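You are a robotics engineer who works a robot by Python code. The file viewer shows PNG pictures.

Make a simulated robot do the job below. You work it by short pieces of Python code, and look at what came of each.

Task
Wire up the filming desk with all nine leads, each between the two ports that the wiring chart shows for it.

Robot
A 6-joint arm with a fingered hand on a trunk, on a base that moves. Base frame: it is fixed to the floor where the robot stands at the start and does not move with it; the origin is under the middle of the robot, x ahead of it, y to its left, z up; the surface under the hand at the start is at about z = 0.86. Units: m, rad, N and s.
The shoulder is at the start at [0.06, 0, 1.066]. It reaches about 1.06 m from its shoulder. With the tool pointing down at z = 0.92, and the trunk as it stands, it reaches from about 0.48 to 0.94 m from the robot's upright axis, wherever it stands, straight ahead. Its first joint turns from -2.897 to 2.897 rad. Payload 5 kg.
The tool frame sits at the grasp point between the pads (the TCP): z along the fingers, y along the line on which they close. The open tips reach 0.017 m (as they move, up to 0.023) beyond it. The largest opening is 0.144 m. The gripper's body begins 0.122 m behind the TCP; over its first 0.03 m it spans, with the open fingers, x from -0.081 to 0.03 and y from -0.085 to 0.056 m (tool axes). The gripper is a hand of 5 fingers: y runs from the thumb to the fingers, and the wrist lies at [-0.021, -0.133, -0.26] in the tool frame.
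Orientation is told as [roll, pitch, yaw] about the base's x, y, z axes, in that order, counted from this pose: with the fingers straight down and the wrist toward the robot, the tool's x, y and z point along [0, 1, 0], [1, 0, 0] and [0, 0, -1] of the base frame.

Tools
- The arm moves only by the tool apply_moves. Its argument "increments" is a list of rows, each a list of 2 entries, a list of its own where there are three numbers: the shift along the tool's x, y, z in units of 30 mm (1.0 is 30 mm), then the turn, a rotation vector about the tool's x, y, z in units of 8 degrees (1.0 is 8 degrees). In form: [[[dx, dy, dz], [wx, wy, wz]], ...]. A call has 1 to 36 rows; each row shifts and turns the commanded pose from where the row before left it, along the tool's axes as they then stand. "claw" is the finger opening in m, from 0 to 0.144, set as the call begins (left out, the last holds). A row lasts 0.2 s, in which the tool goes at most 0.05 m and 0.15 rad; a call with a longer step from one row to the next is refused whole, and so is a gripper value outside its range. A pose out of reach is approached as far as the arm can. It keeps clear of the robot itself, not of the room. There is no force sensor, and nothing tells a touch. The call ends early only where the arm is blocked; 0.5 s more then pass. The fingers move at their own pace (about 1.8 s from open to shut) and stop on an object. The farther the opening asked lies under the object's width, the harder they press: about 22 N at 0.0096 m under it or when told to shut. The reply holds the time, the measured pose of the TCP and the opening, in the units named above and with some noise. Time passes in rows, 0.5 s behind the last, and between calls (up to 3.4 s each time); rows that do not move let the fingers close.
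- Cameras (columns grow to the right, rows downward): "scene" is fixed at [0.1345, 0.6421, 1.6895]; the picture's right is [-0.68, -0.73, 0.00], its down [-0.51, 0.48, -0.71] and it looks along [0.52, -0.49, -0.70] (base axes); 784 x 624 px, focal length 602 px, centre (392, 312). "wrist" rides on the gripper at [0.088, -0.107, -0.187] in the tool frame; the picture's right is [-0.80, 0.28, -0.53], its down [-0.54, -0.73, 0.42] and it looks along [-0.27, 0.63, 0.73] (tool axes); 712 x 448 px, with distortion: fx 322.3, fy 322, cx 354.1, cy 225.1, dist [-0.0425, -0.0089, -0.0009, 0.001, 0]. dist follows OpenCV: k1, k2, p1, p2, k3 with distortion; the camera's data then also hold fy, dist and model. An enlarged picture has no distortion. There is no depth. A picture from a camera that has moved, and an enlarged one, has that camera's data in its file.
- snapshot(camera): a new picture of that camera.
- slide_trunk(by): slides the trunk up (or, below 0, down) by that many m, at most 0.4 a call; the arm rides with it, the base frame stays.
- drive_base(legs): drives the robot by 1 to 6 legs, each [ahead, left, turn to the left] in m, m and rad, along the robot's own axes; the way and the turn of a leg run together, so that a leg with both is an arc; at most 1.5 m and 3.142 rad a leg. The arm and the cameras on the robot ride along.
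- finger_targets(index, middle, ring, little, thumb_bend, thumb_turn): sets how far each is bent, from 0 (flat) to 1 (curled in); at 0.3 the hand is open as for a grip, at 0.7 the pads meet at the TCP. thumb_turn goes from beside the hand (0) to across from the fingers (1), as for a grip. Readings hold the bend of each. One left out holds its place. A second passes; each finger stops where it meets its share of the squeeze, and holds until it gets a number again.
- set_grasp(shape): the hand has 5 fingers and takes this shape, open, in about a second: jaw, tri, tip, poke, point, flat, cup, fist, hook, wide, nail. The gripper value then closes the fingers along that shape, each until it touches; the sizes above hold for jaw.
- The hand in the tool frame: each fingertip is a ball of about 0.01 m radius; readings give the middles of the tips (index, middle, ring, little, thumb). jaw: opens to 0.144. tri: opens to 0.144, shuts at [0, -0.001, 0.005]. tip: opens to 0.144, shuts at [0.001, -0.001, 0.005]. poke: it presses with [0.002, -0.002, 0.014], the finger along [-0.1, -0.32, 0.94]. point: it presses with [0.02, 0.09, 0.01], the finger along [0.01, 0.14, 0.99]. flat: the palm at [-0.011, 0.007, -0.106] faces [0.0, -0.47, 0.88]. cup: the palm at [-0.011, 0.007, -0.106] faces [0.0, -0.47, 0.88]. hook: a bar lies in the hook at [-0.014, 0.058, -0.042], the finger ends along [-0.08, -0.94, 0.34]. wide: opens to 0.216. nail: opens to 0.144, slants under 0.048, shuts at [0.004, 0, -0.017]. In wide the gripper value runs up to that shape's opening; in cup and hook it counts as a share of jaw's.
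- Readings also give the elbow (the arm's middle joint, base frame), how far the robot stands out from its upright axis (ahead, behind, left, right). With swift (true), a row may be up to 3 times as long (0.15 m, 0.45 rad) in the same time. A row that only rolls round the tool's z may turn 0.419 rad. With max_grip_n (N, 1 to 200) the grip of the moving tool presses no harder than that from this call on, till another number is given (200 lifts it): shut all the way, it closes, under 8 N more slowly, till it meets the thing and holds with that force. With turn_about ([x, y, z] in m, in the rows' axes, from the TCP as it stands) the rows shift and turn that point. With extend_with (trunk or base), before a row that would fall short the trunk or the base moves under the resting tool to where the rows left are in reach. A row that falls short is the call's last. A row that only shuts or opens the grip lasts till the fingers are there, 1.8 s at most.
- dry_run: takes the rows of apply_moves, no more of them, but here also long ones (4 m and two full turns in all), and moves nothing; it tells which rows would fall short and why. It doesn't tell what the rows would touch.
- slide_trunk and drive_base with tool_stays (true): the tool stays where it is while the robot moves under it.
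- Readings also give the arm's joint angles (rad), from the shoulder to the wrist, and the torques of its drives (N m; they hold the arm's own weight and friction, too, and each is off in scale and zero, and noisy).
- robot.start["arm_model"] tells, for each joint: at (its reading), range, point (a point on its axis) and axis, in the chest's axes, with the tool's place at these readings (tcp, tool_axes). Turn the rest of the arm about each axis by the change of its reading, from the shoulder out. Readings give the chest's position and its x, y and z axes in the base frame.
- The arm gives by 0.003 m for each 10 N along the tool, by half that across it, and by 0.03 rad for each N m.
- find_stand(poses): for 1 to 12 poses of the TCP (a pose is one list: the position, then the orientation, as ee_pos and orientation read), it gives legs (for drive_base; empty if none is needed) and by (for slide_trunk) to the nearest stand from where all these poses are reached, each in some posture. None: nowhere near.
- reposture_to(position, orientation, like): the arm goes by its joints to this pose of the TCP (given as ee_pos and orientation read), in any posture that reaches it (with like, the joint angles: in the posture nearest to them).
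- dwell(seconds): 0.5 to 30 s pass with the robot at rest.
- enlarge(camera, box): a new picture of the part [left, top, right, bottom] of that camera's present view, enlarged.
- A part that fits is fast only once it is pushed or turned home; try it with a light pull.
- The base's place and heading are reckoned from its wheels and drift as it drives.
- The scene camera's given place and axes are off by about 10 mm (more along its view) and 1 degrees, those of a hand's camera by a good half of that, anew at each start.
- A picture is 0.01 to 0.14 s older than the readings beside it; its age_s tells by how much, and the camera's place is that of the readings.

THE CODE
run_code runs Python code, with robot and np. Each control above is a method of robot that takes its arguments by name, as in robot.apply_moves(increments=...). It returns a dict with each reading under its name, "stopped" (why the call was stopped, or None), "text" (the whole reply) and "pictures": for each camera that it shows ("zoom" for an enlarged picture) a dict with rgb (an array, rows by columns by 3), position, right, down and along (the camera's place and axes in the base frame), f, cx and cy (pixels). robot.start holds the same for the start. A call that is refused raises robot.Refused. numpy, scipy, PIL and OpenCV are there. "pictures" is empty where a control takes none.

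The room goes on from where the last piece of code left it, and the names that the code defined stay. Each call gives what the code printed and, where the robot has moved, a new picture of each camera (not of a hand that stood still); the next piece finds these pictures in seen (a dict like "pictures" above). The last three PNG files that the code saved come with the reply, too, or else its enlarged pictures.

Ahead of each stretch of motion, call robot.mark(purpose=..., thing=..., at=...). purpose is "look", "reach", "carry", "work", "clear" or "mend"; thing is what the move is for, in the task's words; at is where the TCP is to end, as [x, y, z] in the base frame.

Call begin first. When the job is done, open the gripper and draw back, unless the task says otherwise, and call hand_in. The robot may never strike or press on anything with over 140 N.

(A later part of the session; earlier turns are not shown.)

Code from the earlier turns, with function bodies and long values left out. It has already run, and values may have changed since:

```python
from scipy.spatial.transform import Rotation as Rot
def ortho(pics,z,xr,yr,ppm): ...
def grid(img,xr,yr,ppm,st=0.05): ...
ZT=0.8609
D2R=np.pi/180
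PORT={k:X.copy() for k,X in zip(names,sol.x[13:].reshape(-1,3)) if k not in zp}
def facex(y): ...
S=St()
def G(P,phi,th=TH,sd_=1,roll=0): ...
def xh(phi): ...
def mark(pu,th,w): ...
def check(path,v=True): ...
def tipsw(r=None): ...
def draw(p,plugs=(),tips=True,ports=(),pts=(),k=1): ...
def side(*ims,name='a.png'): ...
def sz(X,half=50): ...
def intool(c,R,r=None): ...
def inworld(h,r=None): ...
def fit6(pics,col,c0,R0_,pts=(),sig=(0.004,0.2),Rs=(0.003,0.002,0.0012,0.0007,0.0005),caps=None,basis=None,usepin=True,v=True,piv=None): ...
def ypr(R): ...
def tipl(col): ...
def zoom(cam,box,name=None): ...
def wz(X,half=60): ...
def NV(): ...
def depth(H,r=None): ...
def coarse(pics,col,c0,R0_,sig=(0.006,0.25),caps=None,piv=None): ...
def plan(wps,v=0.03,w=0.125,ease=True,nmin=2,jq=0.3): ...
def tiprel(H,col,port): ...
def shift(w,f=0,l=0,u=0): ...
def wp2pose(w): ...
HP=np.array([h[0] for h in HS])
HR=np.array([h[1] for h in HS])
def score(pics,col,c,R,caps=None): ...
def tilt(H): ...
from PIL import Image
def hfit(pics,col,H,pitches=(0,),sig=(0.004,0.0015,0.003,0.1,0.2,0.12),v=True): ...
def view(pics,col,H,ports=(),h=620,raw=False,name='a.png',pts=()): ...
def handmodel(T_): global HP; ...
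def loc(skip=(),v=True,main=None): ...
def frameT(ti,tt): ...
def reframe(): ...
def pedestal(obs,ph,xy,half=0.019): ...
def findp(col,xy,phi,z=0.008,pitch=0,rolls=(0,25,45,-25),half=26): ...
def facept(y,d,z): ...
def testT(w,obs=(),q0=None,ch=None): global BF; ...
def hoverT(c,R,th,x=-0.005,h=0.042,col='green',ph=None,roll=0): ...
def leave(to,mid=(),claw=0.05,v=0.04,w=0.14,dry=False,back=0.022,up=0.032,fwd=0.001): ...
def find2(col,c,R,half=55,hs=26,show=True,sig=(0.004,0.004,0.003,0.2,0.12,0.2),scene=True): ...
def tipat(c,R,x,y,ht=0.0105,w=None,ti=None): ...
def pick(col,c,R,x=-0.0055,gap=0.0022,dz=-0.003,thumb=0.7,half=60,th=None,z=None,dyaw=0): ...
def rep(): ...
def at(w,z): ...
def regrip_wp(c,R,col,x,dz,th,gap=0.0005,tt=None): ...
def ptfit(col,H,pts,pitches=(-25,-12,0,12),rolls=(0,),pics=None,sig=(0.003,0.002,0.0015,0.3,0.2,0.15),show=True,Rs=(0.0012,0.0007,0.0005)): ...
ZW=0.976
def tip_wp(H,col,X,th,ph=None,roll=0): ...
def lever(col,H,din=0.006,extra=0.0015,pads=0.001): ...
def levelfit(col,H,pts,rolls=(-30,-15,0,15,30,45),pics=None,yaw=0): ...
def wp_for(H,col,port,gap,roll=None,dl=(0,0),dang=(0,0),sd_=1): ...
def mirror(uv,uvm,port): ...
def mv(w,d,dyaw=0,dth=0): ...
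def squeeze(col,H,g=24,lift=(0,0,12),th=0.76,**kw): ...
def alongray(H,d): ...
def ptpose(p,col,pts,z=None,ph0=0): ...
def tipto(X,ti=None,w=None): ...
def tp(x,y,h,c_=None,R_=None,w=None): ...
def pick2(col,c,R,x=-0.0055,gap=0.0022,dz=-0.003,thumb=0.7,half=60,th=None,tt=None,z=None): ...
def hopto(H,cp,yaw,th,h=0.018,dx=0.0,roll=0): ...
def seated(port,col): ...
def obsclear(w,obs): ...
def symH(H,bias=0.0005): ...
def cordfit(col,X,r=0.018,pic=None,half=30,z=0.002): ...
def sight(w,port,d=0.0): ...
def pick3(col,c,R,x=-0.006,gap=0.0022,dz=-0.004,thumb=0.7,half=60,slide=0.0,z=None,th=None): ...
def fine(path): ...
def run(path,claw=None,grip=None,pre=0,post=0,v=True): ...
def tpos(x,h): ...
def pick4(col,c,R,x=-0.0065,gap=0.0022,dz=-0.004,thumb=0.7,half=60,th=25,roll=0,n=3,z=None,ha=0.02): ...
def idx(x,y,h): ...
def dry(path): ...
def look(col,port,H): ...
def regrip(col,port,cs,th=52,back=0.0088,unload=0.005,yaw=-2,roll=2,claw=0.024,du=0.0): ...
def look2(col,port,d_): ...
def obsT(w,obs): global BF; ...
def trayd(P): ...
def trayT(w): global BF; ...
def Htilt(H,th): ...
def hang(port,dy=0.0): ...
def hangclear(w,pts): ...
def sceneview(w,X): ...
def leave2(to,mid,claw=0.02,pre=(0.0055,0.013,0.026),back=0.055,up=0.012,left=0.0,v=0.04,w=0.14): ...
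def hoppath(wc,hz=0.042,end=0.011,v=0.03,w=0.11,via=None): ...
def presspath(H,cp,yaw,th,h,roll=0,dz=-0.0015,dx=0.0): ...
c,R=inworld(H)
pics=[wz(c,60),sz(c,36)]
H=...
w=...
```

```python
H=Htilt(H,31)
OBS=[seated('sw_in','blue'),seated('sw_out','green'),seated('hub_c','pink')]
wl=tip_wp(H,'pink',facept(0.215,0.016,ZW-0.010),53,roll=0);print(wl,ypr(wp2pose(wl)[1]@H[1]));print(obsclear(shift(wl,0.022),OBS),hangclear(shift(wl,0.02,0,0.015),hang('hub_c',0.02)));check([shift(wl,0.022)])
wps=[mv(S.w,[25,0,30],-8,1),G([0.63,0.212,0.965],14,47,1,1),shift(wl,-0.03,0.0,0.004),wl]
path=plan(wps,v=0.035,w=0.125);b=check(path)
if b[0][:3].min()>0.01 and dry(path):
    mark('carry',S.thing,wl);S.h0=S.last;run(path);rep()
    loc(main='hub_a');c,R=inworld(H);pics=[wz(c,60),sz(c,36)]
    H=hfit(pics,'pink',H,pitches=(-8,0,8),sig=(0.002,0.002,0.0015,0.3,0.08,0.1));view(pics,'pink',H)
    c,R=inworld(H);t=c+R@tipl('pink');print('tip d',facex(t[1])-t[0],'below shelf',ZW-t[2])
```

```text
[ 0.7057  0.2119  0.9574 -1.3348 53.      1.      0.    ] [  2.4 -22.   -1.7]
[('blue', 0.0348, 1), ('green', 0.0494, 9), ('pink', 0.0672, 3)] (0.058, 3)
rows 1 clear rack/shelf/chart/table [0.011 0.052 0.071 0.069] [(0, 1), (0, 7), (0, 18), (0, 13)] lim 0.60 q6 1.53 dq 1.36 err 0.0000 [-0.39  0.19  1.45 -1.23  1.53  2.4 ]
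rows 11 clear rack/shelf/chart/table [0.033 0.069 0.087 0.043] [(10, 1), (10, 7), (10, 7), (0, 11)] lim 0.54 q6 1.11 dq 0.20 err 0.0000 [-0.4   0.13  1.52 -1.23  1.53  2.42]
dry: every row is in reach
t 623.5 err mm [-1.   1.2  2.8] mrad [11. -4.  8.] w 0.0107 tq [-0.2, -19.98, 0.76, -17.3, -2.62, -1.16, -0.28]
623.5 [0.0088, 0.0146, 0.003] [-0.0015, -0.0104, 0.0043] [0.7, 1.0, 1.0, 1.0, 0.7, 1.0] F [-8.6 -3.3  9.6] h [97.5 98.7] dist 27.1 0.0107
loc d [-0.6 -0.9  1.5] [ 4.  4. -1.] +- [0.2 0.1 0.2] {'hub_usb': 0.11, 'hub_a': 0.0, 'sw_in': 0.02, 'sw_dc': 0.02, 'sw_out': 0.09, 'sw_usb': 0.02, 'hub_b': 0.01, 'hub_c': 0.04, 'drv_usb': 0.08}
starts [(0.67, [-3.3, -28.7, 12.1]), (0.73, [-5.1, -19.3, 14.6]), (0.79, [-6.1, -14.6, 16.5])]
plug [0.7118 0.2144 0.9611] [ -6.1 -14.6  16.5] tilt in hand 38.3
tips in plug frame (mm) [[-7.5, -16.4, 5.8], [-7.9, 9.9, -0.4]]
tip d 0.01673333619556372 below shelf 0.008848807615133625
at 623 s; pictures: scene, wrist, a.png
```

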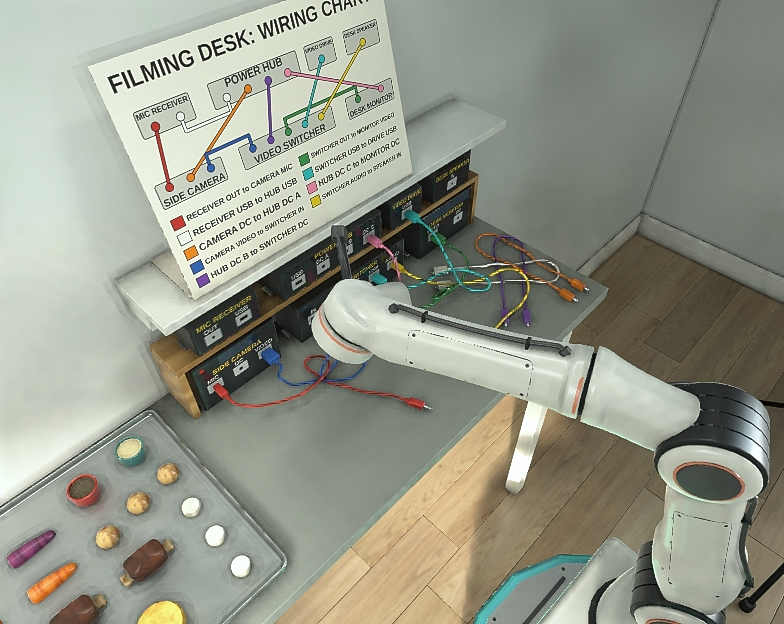

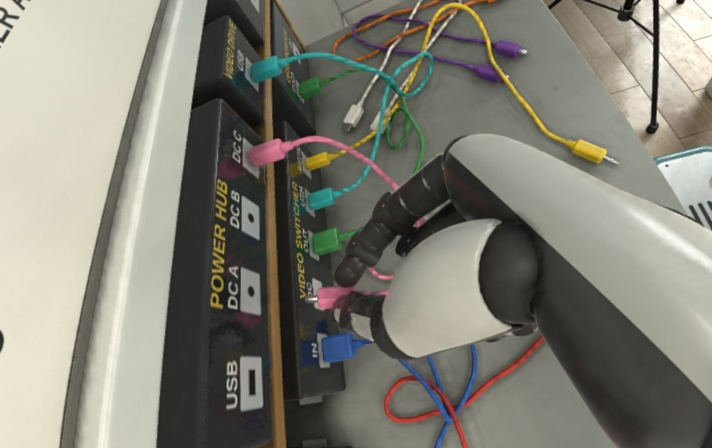

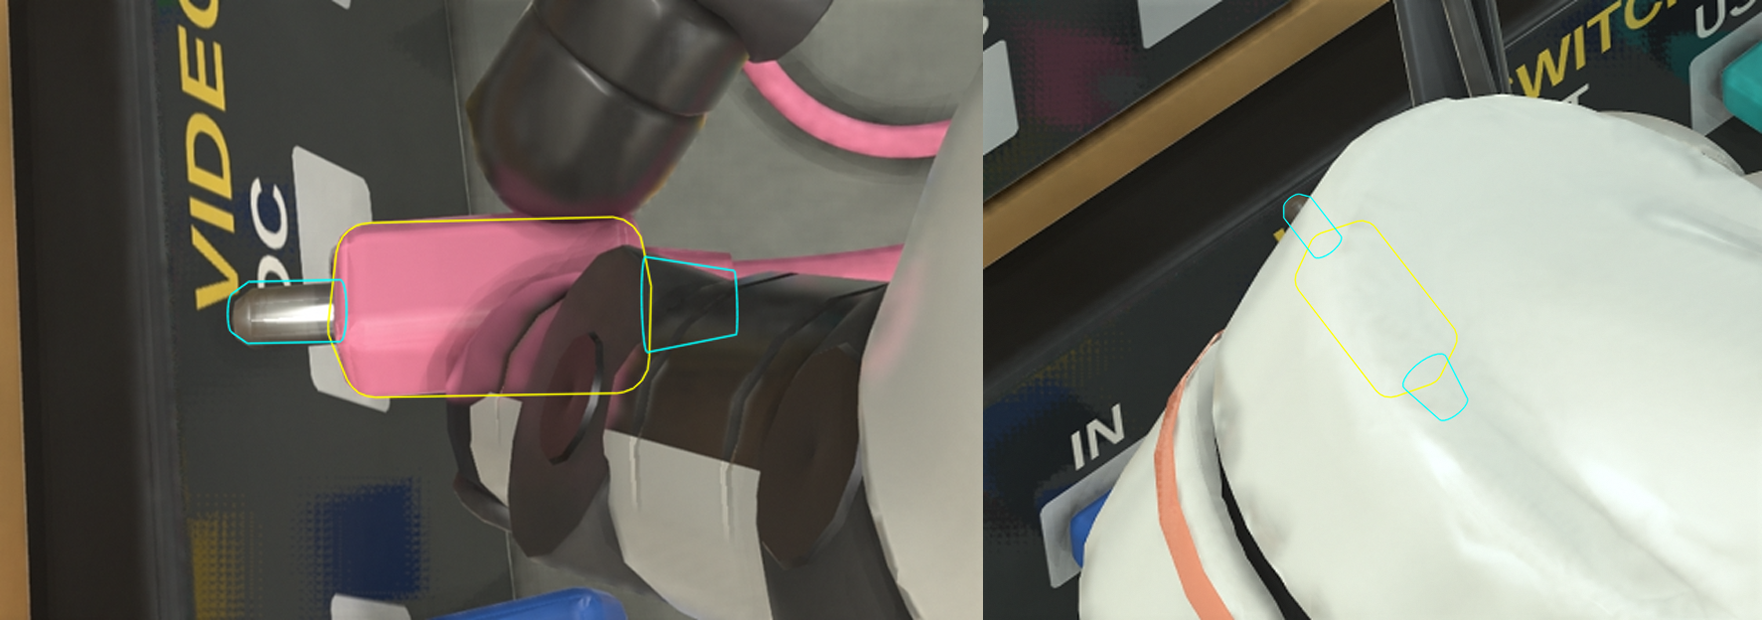

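```python
H=ptfit('pink',H,[((-22,0,0),(735,282)),((23.5,0,0),(238,316))],pitches=(-6,0),sig=(0.002,0.002,0.001,0.3,0.1,0.2),show=False)
c,R=inworld(H);t=c+R@tipl('pink');print('tip d',facex(t[1])-t[0],'below shelf',ZW-t[2])
reframe();mark('work',S.thing,shift(S.w,0.022,0,0.016))
r=lever('pink',H,din=0.0055,pads=0.002,extra=0.0005);rep()
loc(main='hub_a',v=False);pn=tipsw()[[0,4]].mean(0);print('pinch d',facex(pn[1])-pn[0],'below shelf',ZW-pn[2])
H2=Htilt(H,52);c,R=inworld(H2);pics=[wz(c,55),sz(c,30)]
H2=hfit(pics[:1],'pink',H2,pitches=(-8,0,8),sig=(0.002,0.002,0.002,0.3,0.08,0.1));view(pics,'pink',H2)
```

```text
[(0.68, np.float64(36.6), 0.5), (0.68, np.float64(37.3), 0.5)]
plug [0.7119 0.2135 0.9605] [ -2.9 -16.3   8.7] tilt 36.6
tips in plug frame (mm) [[-8.3, -15.6, 4.4], [-7.2, 11.2, 1.4]]
tip d 0.016741363625650152 below shelf 0.008713700189198592
in 22.2 back 0.2 up 15.0
rows 8 clear rack/shelf/chart/table [0.01  0.042 0.061 0.069] [(2, 1), (7, 7), (7, 7), (0, 13)] lim 0.59 q6 1.53 dq 0.04 err 0.0000 [-0.39  0.2   1.4  -1.24  1.57  2.36]
t 625.3 err mm [-2.3  0.8  3.7] mrad [12. -2.  9.] w 0.0105 tq [-0.81, -21.81, 0.77, -18.96, -3.24, -1.54, -0.27]
625.3 [0.0088, 0.0146, 0.003] [-0.0014, -0.0088, 0.0036] [0.69, 1.0, 1.0, 1.0, 0.7, 1.0] F [-0.2  0.4  3.2] h [113.4 114.5] dist 25.5 0.0105
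pinch d 0.02744846631712128 below shelf 0.0006800377553695114
starts [(0.68, [-2.0, -6.8, 12.0]), (0.73, [-1.6, -0.7, 15.6]), (0.71, [-2.9, 5.6, 18.7])]
plug [0.7311 0.2142 0.9726] [-1.6 -0.7 15.6] tilt in hand 52.2
tips in plug frame (mm) [[-6.9, -15.1, 6.4], [-6.5, 9.8, 0.8]]
at 625 s; pictures: scene, wrist, a.png
```

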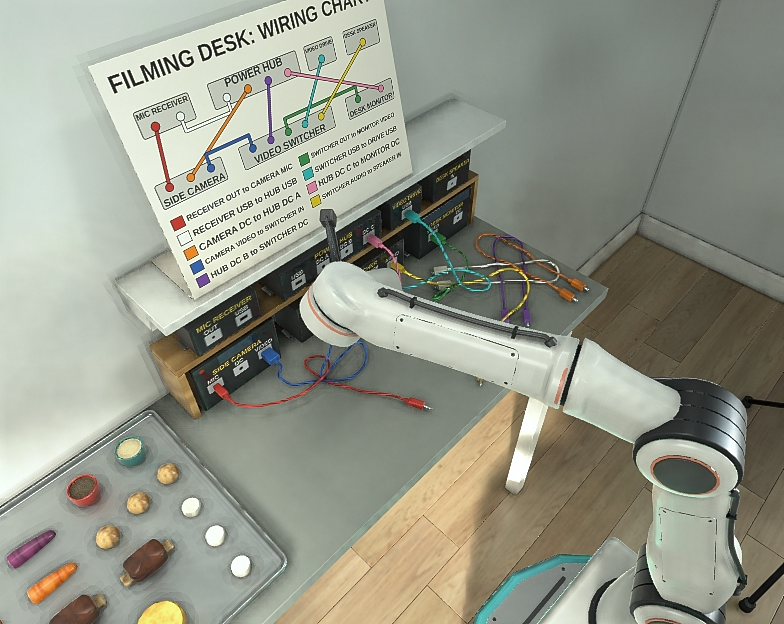

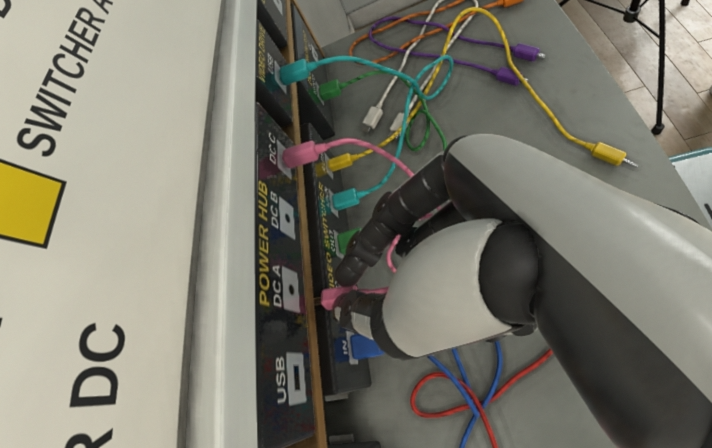

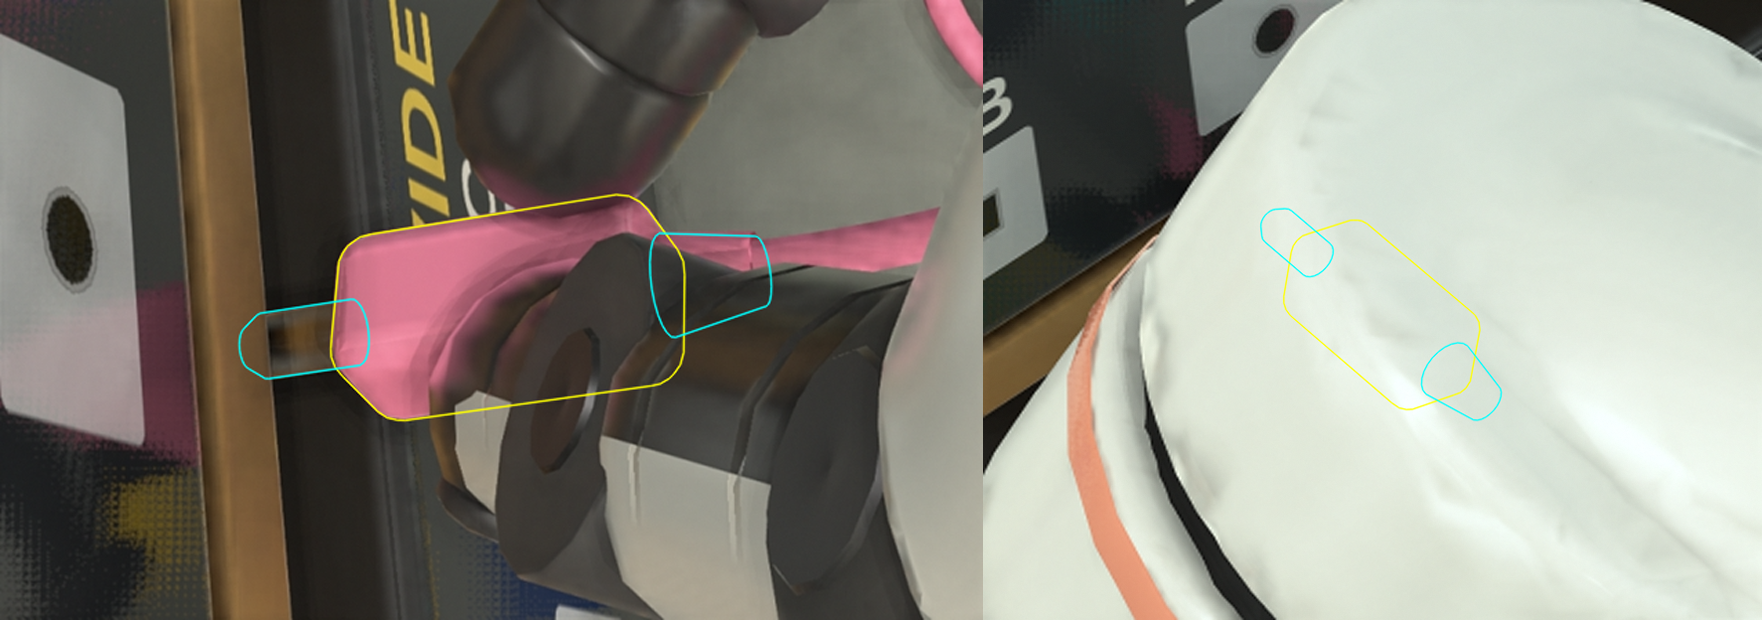

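```python
H=Htilt(H2,47);reframe();S.hroll=10
ws=wp_for(H,'pink','mon_dc',0.014);print(S.w,ws)
w0=S.w.copy();first=[shift(w0,-0.001,0,-0.002),shift(w0,-0.007,0,-0.003),shift(w0,-0.02,0,-0.001)];S.w=first[-1]
try: path=first+plan([G([0.635,0.19,0.975],-2,47,1,2),G([0.59,0.08,0.97],-2,42,1,4),G([0.595,-0.06,0.965],-1,42,1,8),G([0.655,-0.148,0.93],ws[3],ws[4],1,10),shift(ws,-0.02,0,0.004),ws],v=0.035,w=0.125)
finally: S.w=w0
b=check(path);print([hangclear(w,hang('drv_usb',-0.02))[0] for w in path],[hangclear(w,hang('hub_c',0.02))[0] for w in path])
ok=b[0][:3].min()>0.005 and dry(path)
```

```text
[ 0.7267  0.2112  0.9715 -3.0349 52.9184  1.      1.8667] [ 0.7226 -0.1595  0.9097  1.4642 46.8741  1.     10.    ]
rows 20 clear rack/shelf/chart/table [0.012 0.044 0.063 0.03 ] [(0, 1), (0, 7), (0, 7), (19, 11)] lim 0.62 q6 1.04 dq 0.10 err 0.0000 [ 0.42  0.24  1.42 -0.51  1.05  1.62]
[0.162, 0.163, 0.166, 0.168, 0.172, 0.167, 0.152, 0.133, 0.113, 0.094, 0.083, 0.08, 0.082, 0.09, 0.098, 0.102, 0.105, 0.107, 0.102, 0.101] [0.058, 0.058, 0.062, 0.067, 0.07, 0.072, 0.069, 0.073, 0.078, 0.086, 0.104, 0.123, 0.146, 0.17, 0.189, 0.205, 0.211, 0.212, 0.209, 0.208]
dry: every row is in reach
at 625 s; pictures: scene, wrist
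```

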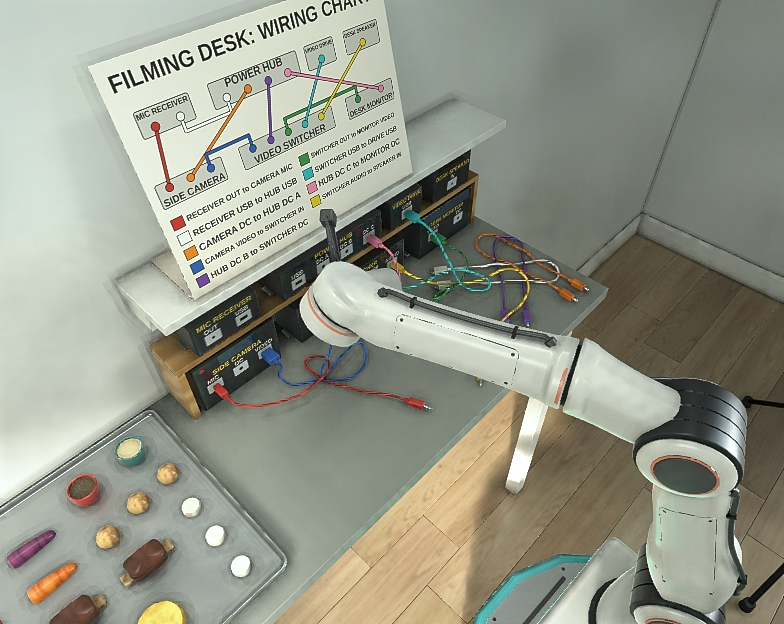

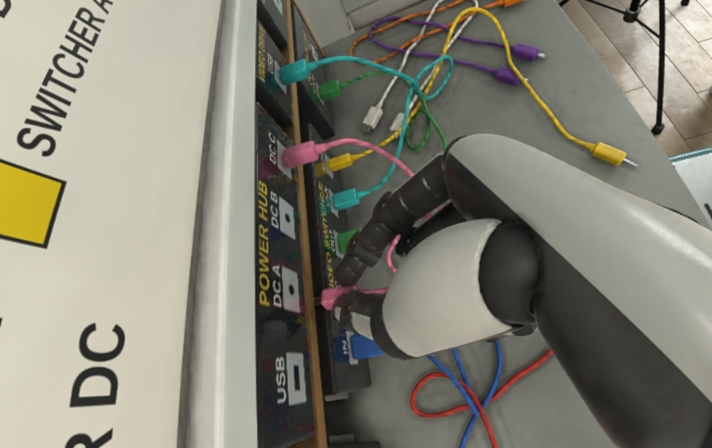

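```python
S.w=first[-1]
try: path=first+plan([G([0.645,0.19,1.0],-2,47,1,2),G([0.605,0.08,1.04],-2,43,1,4),G([0.605,-0.06,1.02],-1,43,1,8),G([0.655,-0.15,0.945],ws[3],ws[4],1,10),shift(ws,-0.02,0,0.005),ws],v=0.035,w=0.125)
finally: S.w=w0
b=check(path)
if b[0][:3].min()>0.005 and dry(path):
    mark('carry',S.thing,ws);run(path);rep()
    loc(main='mon_dc');c,R=inworld(H);pics=[wz(c+0.008*NV(),58),sz(c+0.012*NV(),22)]
    H=hfit(pics,'pink',H,pitches=(-8,0,8),sig=(0.002,0.002,0.002,0.3,0.08,0.1));print(tiprel(H,'pink','mon_dc'));view(pics,'pink',H,['mon_dc'])
```

```text
rows 21 clear rack/shelf/chart/table [0.012 0.044 0.063 0.03 ] [(0, 1), (0, 7), (0, 7), (20, 11)] lim 0.62 q6 1.04 dq 0.11 err 0.0000 [ 0.42  0.24  1.42 -0.51  1.05  1.62]
dry: every row is in reach
t 630.1 err mm [ 0.2 -0.5 -1.8] mrad [16. -2.  9.] w 0.0001 tq [-0.14, -24.67, 1.16, -18.47, -0.86, -1.79, -0.27]
630.1 [0.0084, 0.0109, 0.003] [0.0038, -0.0033, 0.0016] [0.71, 1.0, 1.0, 1.0, 0.72, 1.0] F [1.6 4.4 4.4] h [45.6 50.7] dist 15.0 0.0001
loc d [-0.   0.6  0.3] [ 5.  4. -1.] +- [0.7 0.3 1.3] {'spk_in': 0.04, 'mon_dc': 0.0}
starts [(0.01, [-0.4, -7.3, 24.3]), (0.03, [3.1, 1.2, 22.1]), (0.05, [5.8, 7.7, 23.3])]
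plug [ 0.7284 -0.155   0.9049] [ 5.8  7.7 23.3] tilt in hand 55.1
tips in plug frame (mm) [[-6.3, -11.4, 6.5], [-6.3, 3.6, 5.6]]
(array([-14.94,   1.85,  -5.7 ]), array([ 5.8,  7.7, 23.3]))
at 630 s; pictures: scene, wrist, a.png
```

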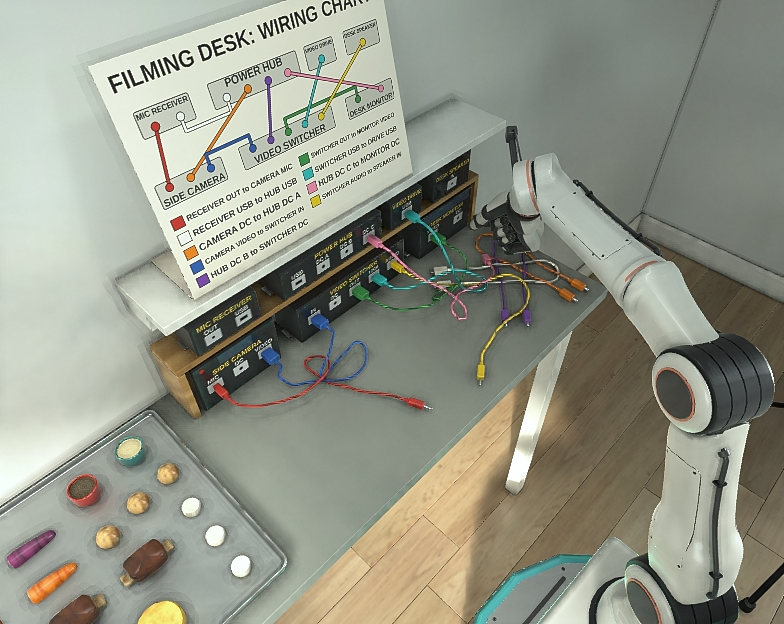

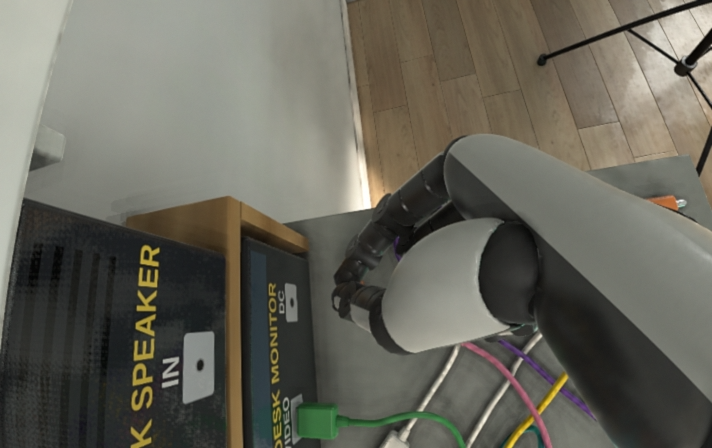

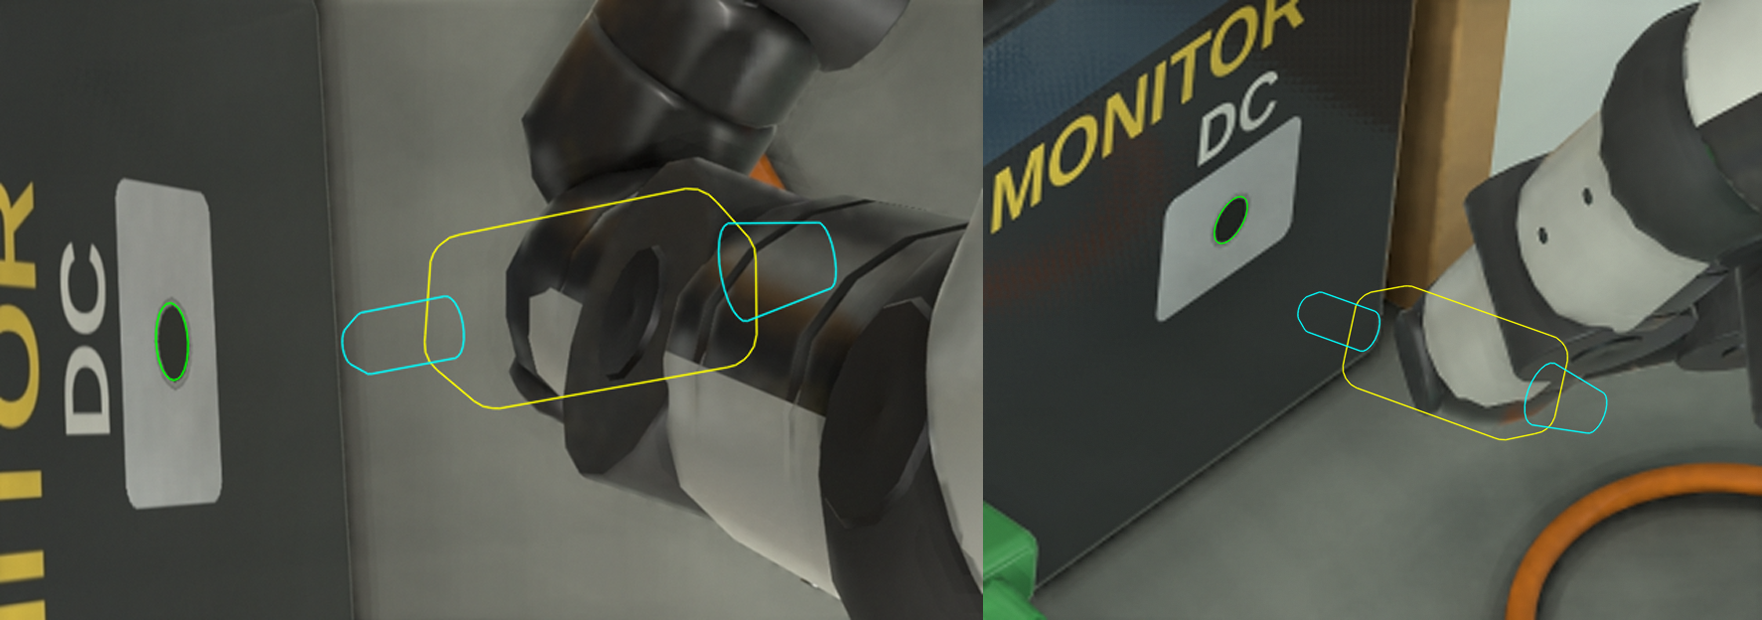

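```python
p=zoom('scene',[420,215,600,355]);Image.fromarray(p['rgb']).resize((1176,936),Image.BICUBIC).save('b.png')
xr,yr=(0.44,0.78),(-0.26,0.14);grid(ortho([p,zoom('scene',[390,200,620,390])],ZT+0.008,xr,yr,2800),xr,yr,2800).save('a.png')
```

```text
at 630 s; pictures: b.png, a.png
```

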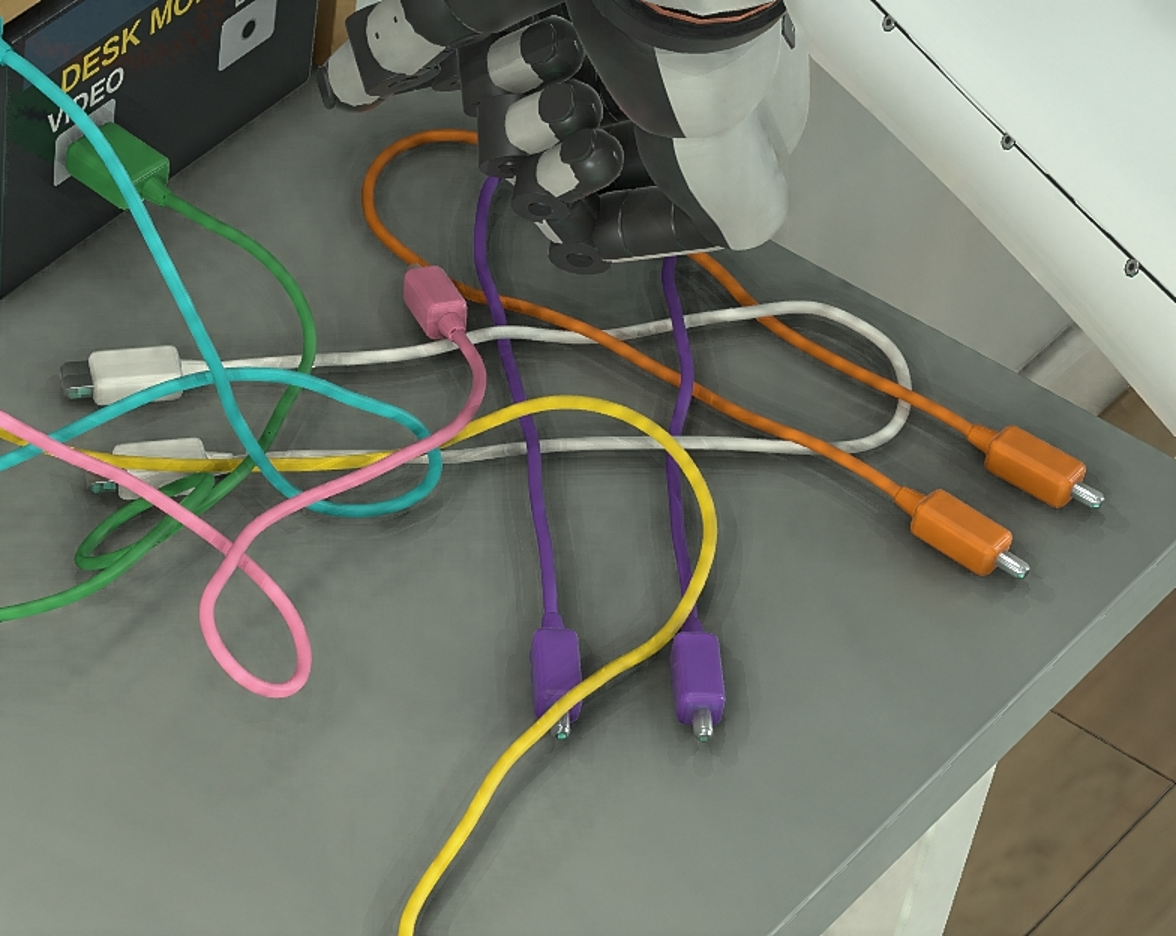

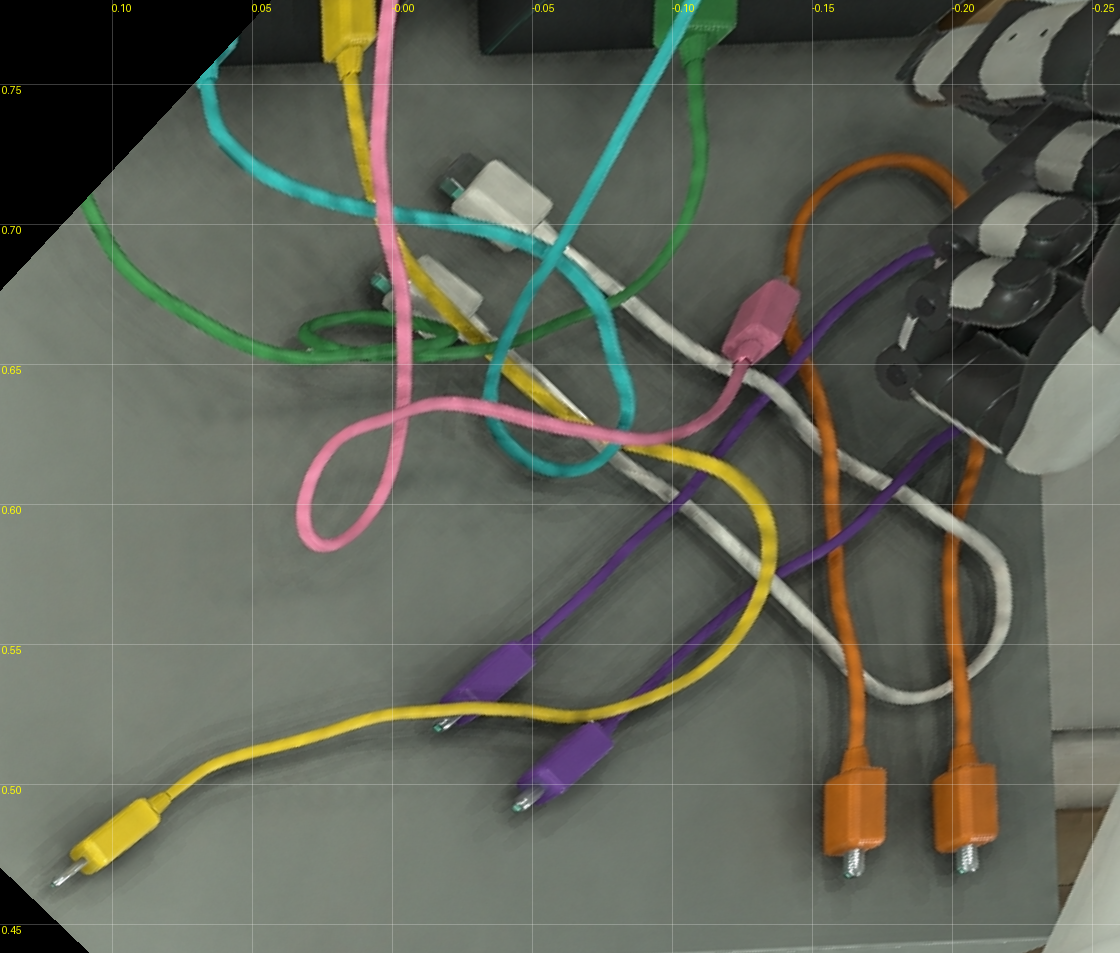

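```python
c0=np.array([0.662,-0.128,ZT+0.011]);pic=sz(c0,16);out=[]
for pit in(10,25,40):
  for yaw in(-35,-15):
    for ro in(0,30,-30):
        R=Rot.from_euler('ZYX',[yaw*D2R,pit*D2R,ro*D2R]).as_matrix();sig=np.array((0.006,0.006,0.003,0.3,0.2,0.3))
        c,R=coarse([pic],'pink',c0,R,sig=sig,caps=[]);c,R=fit6([pic],'pink',c,R,sig=sig*0.7,caps=[],Rs=(0.0015,0.001,0.0007,0.0005),v=False);out.append((score([pic],'pink',c,R),c,R))
out.sort(key=lambda o:-o[0])
for o in out[:6]: print(round(o[0],2),o[1],round(1000*(o[1][2]-ZT),1),ypr(o[2]))
cK,RK=out[0][1:];side(draw(pic,[('pink',cK,RK)],tips=False),pic['rgb'])
```

```text
1.0 [ 0.6627 -0.1292  0.8716] 10.3 [-33.2  14.8 -92.8]
1.0 [ 0.6627 -0.1293  0.8715] 10.2 [-33.2  14.8 -93.1]
1.0 [ 0.6626 -0.1291  0.8717] 10.5 [-33.1  14.9  86.3]
1.0 [ 0.6627 -0.1292  0.8716] 10.4 [-33.2  14.9 -93.2]
1.0 [ 0.6625 -0.129   0.8718] 10.5 [-32.8  14.7  -1.9]
1.0 [ 0.6626 -0.1292  0.8715] 10.3 [-32.8  14.6  -1.7]
at 630 s; pictures: a.png
```

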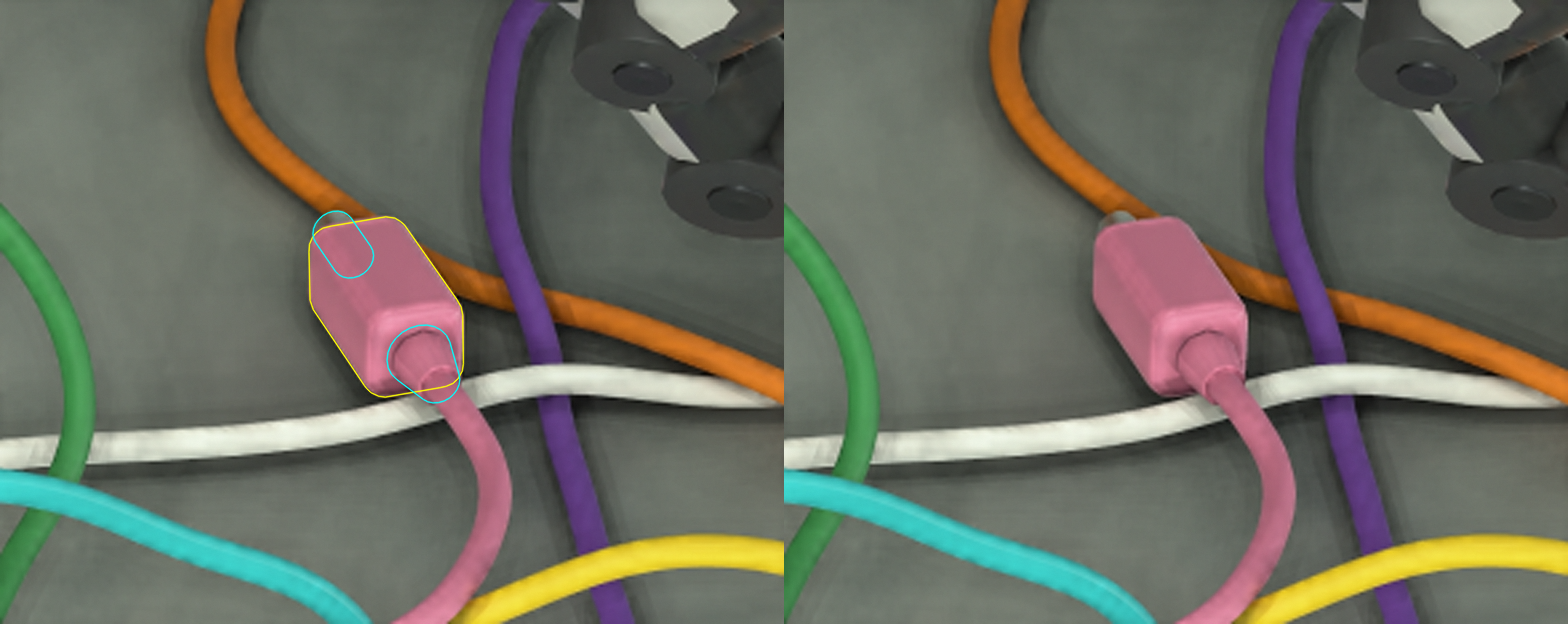

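```python
def tipframe(): frameT([0.002,0.0125,0.0057],[0.001,-0.015,0.004]);handmodel(False)
tipframe();print(S.w);print(HP[:9])
R=Rot.from_euler('ZY',[-33*D2R,15*D2R]).as_matrix();cK=np.array([0.6627,-0.1292,ZT+0.0104]);RK=R
P=cK+R@np.array([-0.009,0,0]);wp=G(np.r_[P[:2],ZT+0.0145],-33,32,1,0);check([wp])
wh=mv(wp,[0,0,30]);path=plan([mv(S.w,[-25,3,8]),mv(wh,[8,-5,8],8,3),wh],v=0.025,w=0.12);b=check(path)
print([hangclear(w,hang('drv_usb',-0.02))[0] for w in path])
if b[0][:3].min()>0.005 and dry(path):
    mark('mend',S.thing,wh);run(path,claw=0.02,grip=10);rep()
    c,R=find2('pink',cK,RK,half=55,hs=20,sig=(0.004,0.004,0.003,0.2,0.15,0.2))
```

```text
[  0.7232  -0.1546   0.9093 -10.9626  43.1052   1.      28.6699]
[[ 0.     0.02   0.005]
 [ 0.    -0.022  0.004]
 [ 0.002  0.028 -0.013]
 [ 0.005  0.039 -0.047]
 [ 0.01   0.038 -0.1  ]
 [ 0.    -0.04  -0.03 ]
 [ 0.002 -0.05  -0.07 ]
 [ 0.005 -0.045 -0.11 ]
 [ 0.    -0.05  -0.16 ]]
rows 1 clear rack/shelf/chart/table [ 0.046 -0.002  0.015  0.023] [(0, 18), (0, 18), (0, 18), (0, 2)] lim 1.06 q6 1.67 dq 0.90 err 0.0000 [ 0.12  0.3   1.46 -1.38  1.67  1.94]
rows 9 clear rack/shelf/chart/table [0.039 0.    0.009 0.035] [(0, 1), (8, 18), (8, 18), (0, 11)] lim 0.99 q6 1.04 dq 0.19 err 0.0000 [ 0.12  0.3   1.39 -1.39  1.73  1.86]
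[0.099, 0.093, 0.084, 0.076, 0.066, 0.054, 0.046, 0.043, 0.042]
at 630 s; pictures: none, as the robot has not moved
```

```python
for th in(36,39,42):
  for ph in(-33,-26):
    w=G(np.r_[P[:2],ZT+0.0145],ph,th,1,0);p,Rr=wp2pose(w);Q=p+HP@Rr.T;print(th,ph,'knuckles',(1000*(Q[[9,11,13,15],2]-HR[[9,11,13,15]]-ZT)).round(0),Q[11,:2].round(3));check([mv(w,[0,0,30]),w])
```

```text
36 -33 knuckles [31. 26. 23. 39.] [ 0.577 -0.12 ]
rows 2 clear rack/shelf/chart/table [0.057 0.011 0.021 0.022] [(1, 18), (1, 18), (0, 18), (1, 2)] lim 0.94 q6 1.60 dq 0.93 err 0.0000 [ 0.1   0.27  1.53 -1.4   1.6   2.06]
36 -26 knuckles [31. 26. 23. 39.] [ 0.577 -0.13 ]
rows 2 clear rack/shelf/chart/table [0.072 0.027 0.036 0.022] [(1, 18), (1, 18), (0, 18), (1, 2)] lim 0.95 q6 1.45 dq 0.88 err 0.0000 [ 0.13  0.2   1.62 -1.35  1.45  2.05]
39 -33 knuckles [28. 23. 18. 33.] [ 0.576 -0.12 ]
rows 2 clear rack/shelf/chart/table [0.065 0.02  0.029 0.018] [(1, 18), (0, 18), (0, 18), (1, 14)] lim 0.85 q6 1.56 dq 0.95 err 0.0000 [ 0.1   0.25  1.58 -1.42  1.56  2.15]
39 -26 knuckles [28. 23. 18. 33.] [ 0.576 -0.129]
rows 2 clear rack/shelf/chart/table [0.081 0.037 0.046 0.018] [(1, 18), (0, 18), (0, 18), (1, 14)] lim 0.86 q6 1.40 dq 0.90 err 0.0000 [ 0.12  0.18  1.67 -1.37  1.4   2.14]
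42 -33 knuckles [26. 19. 14. 27.] [ 0.575 -0.119]
rows 2 clear rack/shelf/chart/table [0.073 0.029 0.038 0.013] [(1, 18), (0, 18), (0, 18), (1, 14)] lim 0.77 q6 1.52 dq 0.97 err 0.0000 [ 0.09  0.23  1.63 -1.44  1.52  2.24]
42 -26 knuckles [26. 19. 14. 27.] [ 0.575 -0.129]
rows 2 clear rack/shelf/chart/table [0.088 0.047 0.054 0.013] [(0, 1), (0, 18), (0, 18), (1, 14)] lim 0.77 q6 1.36 dq 0.92 err 0.0000 [ 0.11  0.16  1.72 -1.4   1.36  2.23]
at 630 s; pictures: none, as the robot has not moved
```

```python
wp=G(np.r_[P[:2],ZT+0.0145],-31,38,1,0)
wh=mv(wp,[0,0,28]);path=plan([mv(S.w,[-28,5,6],-5,-1),wh],v=0.025,w=0.11);b=check(path)
if b[0][:3].min()>0.005 and dry(path):
    mark('mend',S.thing,wh);run(path,claw=0.02,grip=10);rep()
    c,R=find2('pink',cK,RK,half=55,hs=20,sig=(0.004,0.004,0.003,0.2,0.15,0.2))
```

```text
rows 9 clear rack/shelf/chart/table [0.037 0.022 0.031 0.033] [(0, 1), (8, 18), (8, 18), (0, 11)] lim 0.96 q6 1.06 dq 0.15 err 0.0000 [ 0.1   0.22  1.53 -1.4   1.58  2.04]
dry: every row is in reach
t 632.1 err mm [-0.1 -1.  -0.8] mrad [10. -3.  6.] w 0.0205 tq [-0.02, -21.64, 0.77, -17.51, -3.28, -0.89, -0.27]
632.1 [0.0013, 0.0201, 0.0056] [-0.0001, -0.0211, 0.0039] [0.64, 0.93, 0.95, 0.96, 0.64, 1.0] F [-2.1 -0.2  2.4] h [41.4 41.2] dist 41.3 0.0205
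fit d [ 0.1  0.  -0. ] [-0.7  1.6 -1.6] +- [1.2 1.  1.7] [6.4 2.4 1.9] n [30, 43, 0] rms 0.03
pink [ 0.6633 -0.1295  0.8716] h 10.4 [-34.3  16.4  -1.2] tips [[-8.7, -22.4, 31.0], [-10.8, 18.8, 30.8]]
at 632 s; pictures: scene, wrist, a.png
```

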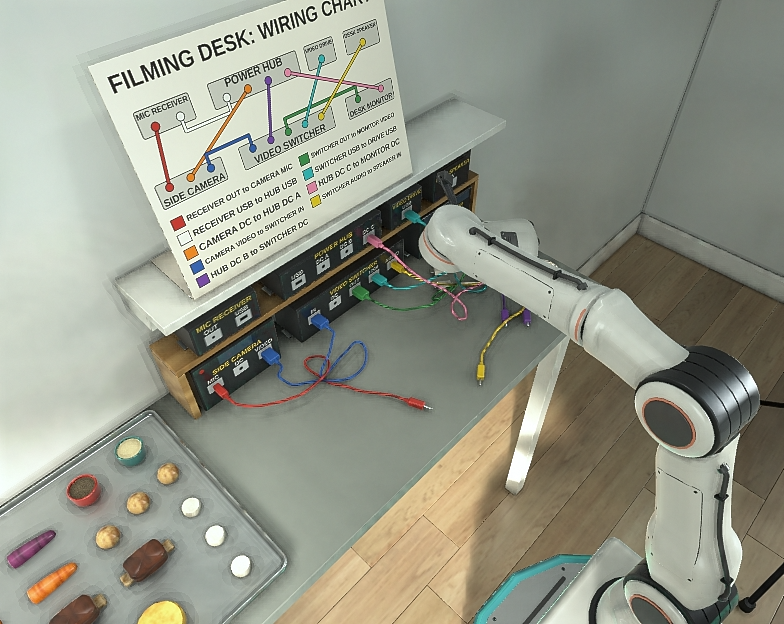

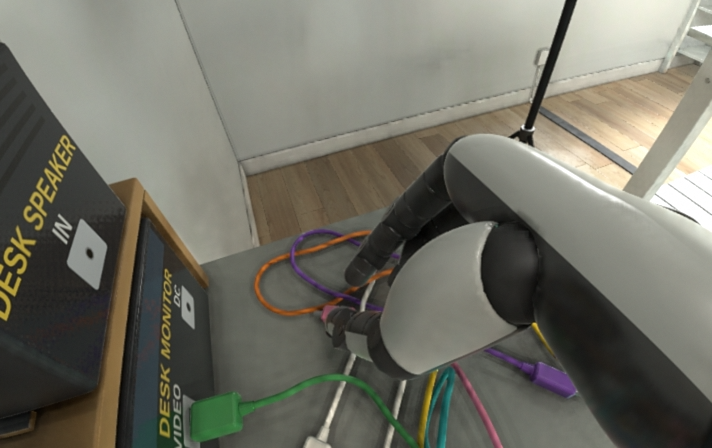

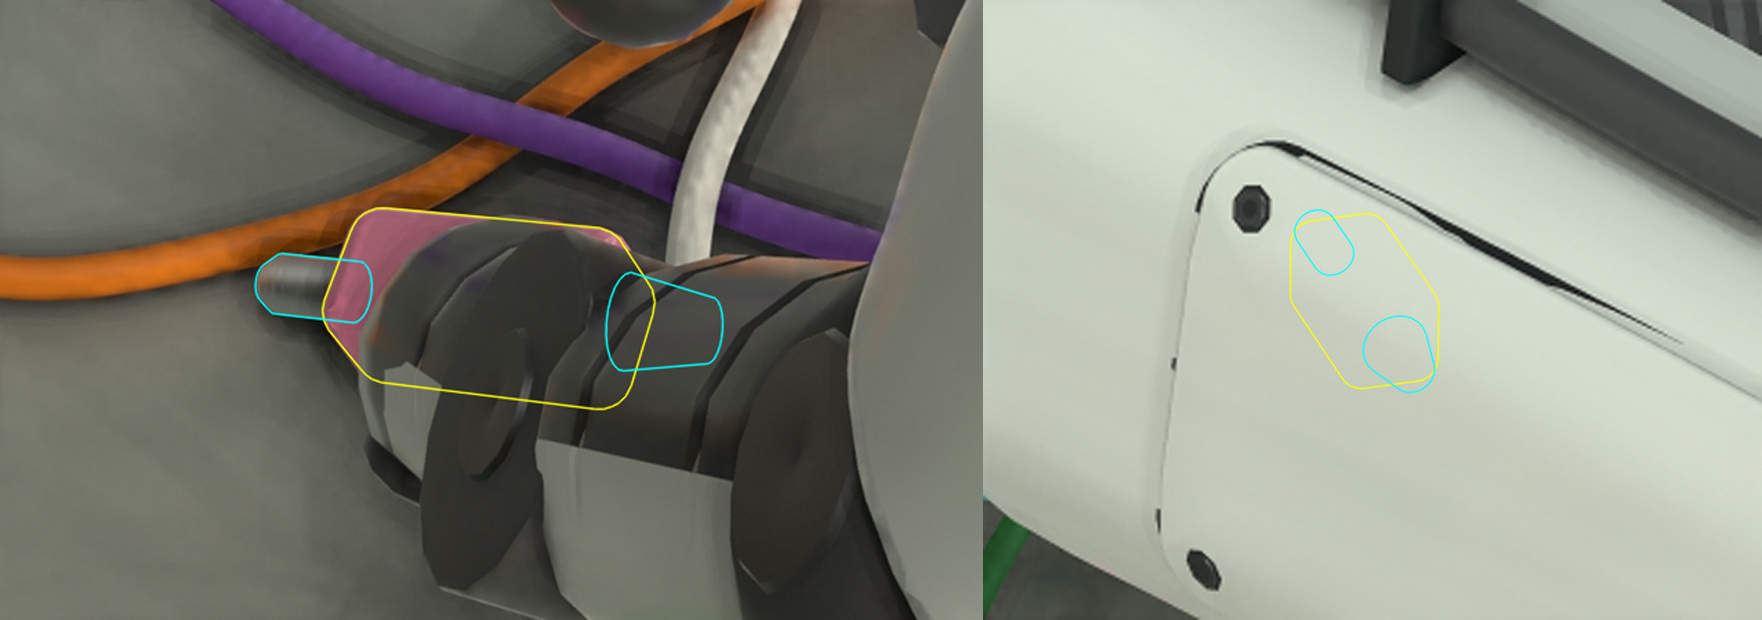

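```python
cK,RK=c,R
T2=tipsw()[[0,4]].mean(0);tgt=cK+RK@np.array([-0.0085,0,0]);tgt[2]=ZT+0.0135;tgt+=0.0005*xh(-34+90)
w=S.w.copy();w[:3]+=tgt-T2;w[2]-=0.002;w[3]-=2
path=[S.w+(w-S.w)*f for f in(0.25,0.55,0.8,0.95,1)];path[0][:2]=S.w[:2]+0.7*(w-S.w)[:2];path[1][:2]=w[:2];path[2][:2]=w[:2];check(path)
mark('reach',S.thing,w);S.h0=S.last;run(path);rep()
c,R=find2('pink',cK,RK,half=55,hs=20,sig=(0.002,0.002,0.001,0.1,0.1,0.1),scene=False);depth(intool(c,R))
```

```text
rows 5 clear rack/shelf/chart/table [0.059 0.015 0.027 0.018] [(4, 18), (4, 18), (1, 18), (4, 14)] lim 0.88 q6 1.58 dq 0.02 err 0.0000 [ 0.1   0.26  1.56 -1.41  1.58  2.12]
t 633.4 err mm [-0.7  0.8  1.1] mrad [12. -8.  8.] w 0.0205 tq [0.04, -20.22, 1.01, -14.4, -1.77, -0.34, -0.48]
633.4 [0.0013, 0.0201, 0.0056] [-0.0001, -0.0211, 0.0039] [0.64, 0.93, 0.95, 0.96, 0.64, 1.0] F [-1.4  1.9 -4.8] h [13.4 13.4] dist 41.3 0.0205
fit d [ 0.3 -0.1 -0. ] [-0.5  0.5  0.1] +- [0.4 0.4 0.6] [2.7 1.5 0.8] n [85, 46] rms 0.05
pink [ 0.6625 -0.1266  0.8719] h 10.7 [-35.4  11.2  -3.5] tips [[-6.5, -21.1, 2.7], [-8.0, 20.2, 2.7]]
tips in plug frame (mm) [[-6.9, -21.1, 0.1], [-8.4, 20.1, 2.3]]
at 634 s; pictures: scene, wrist, a.png
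```

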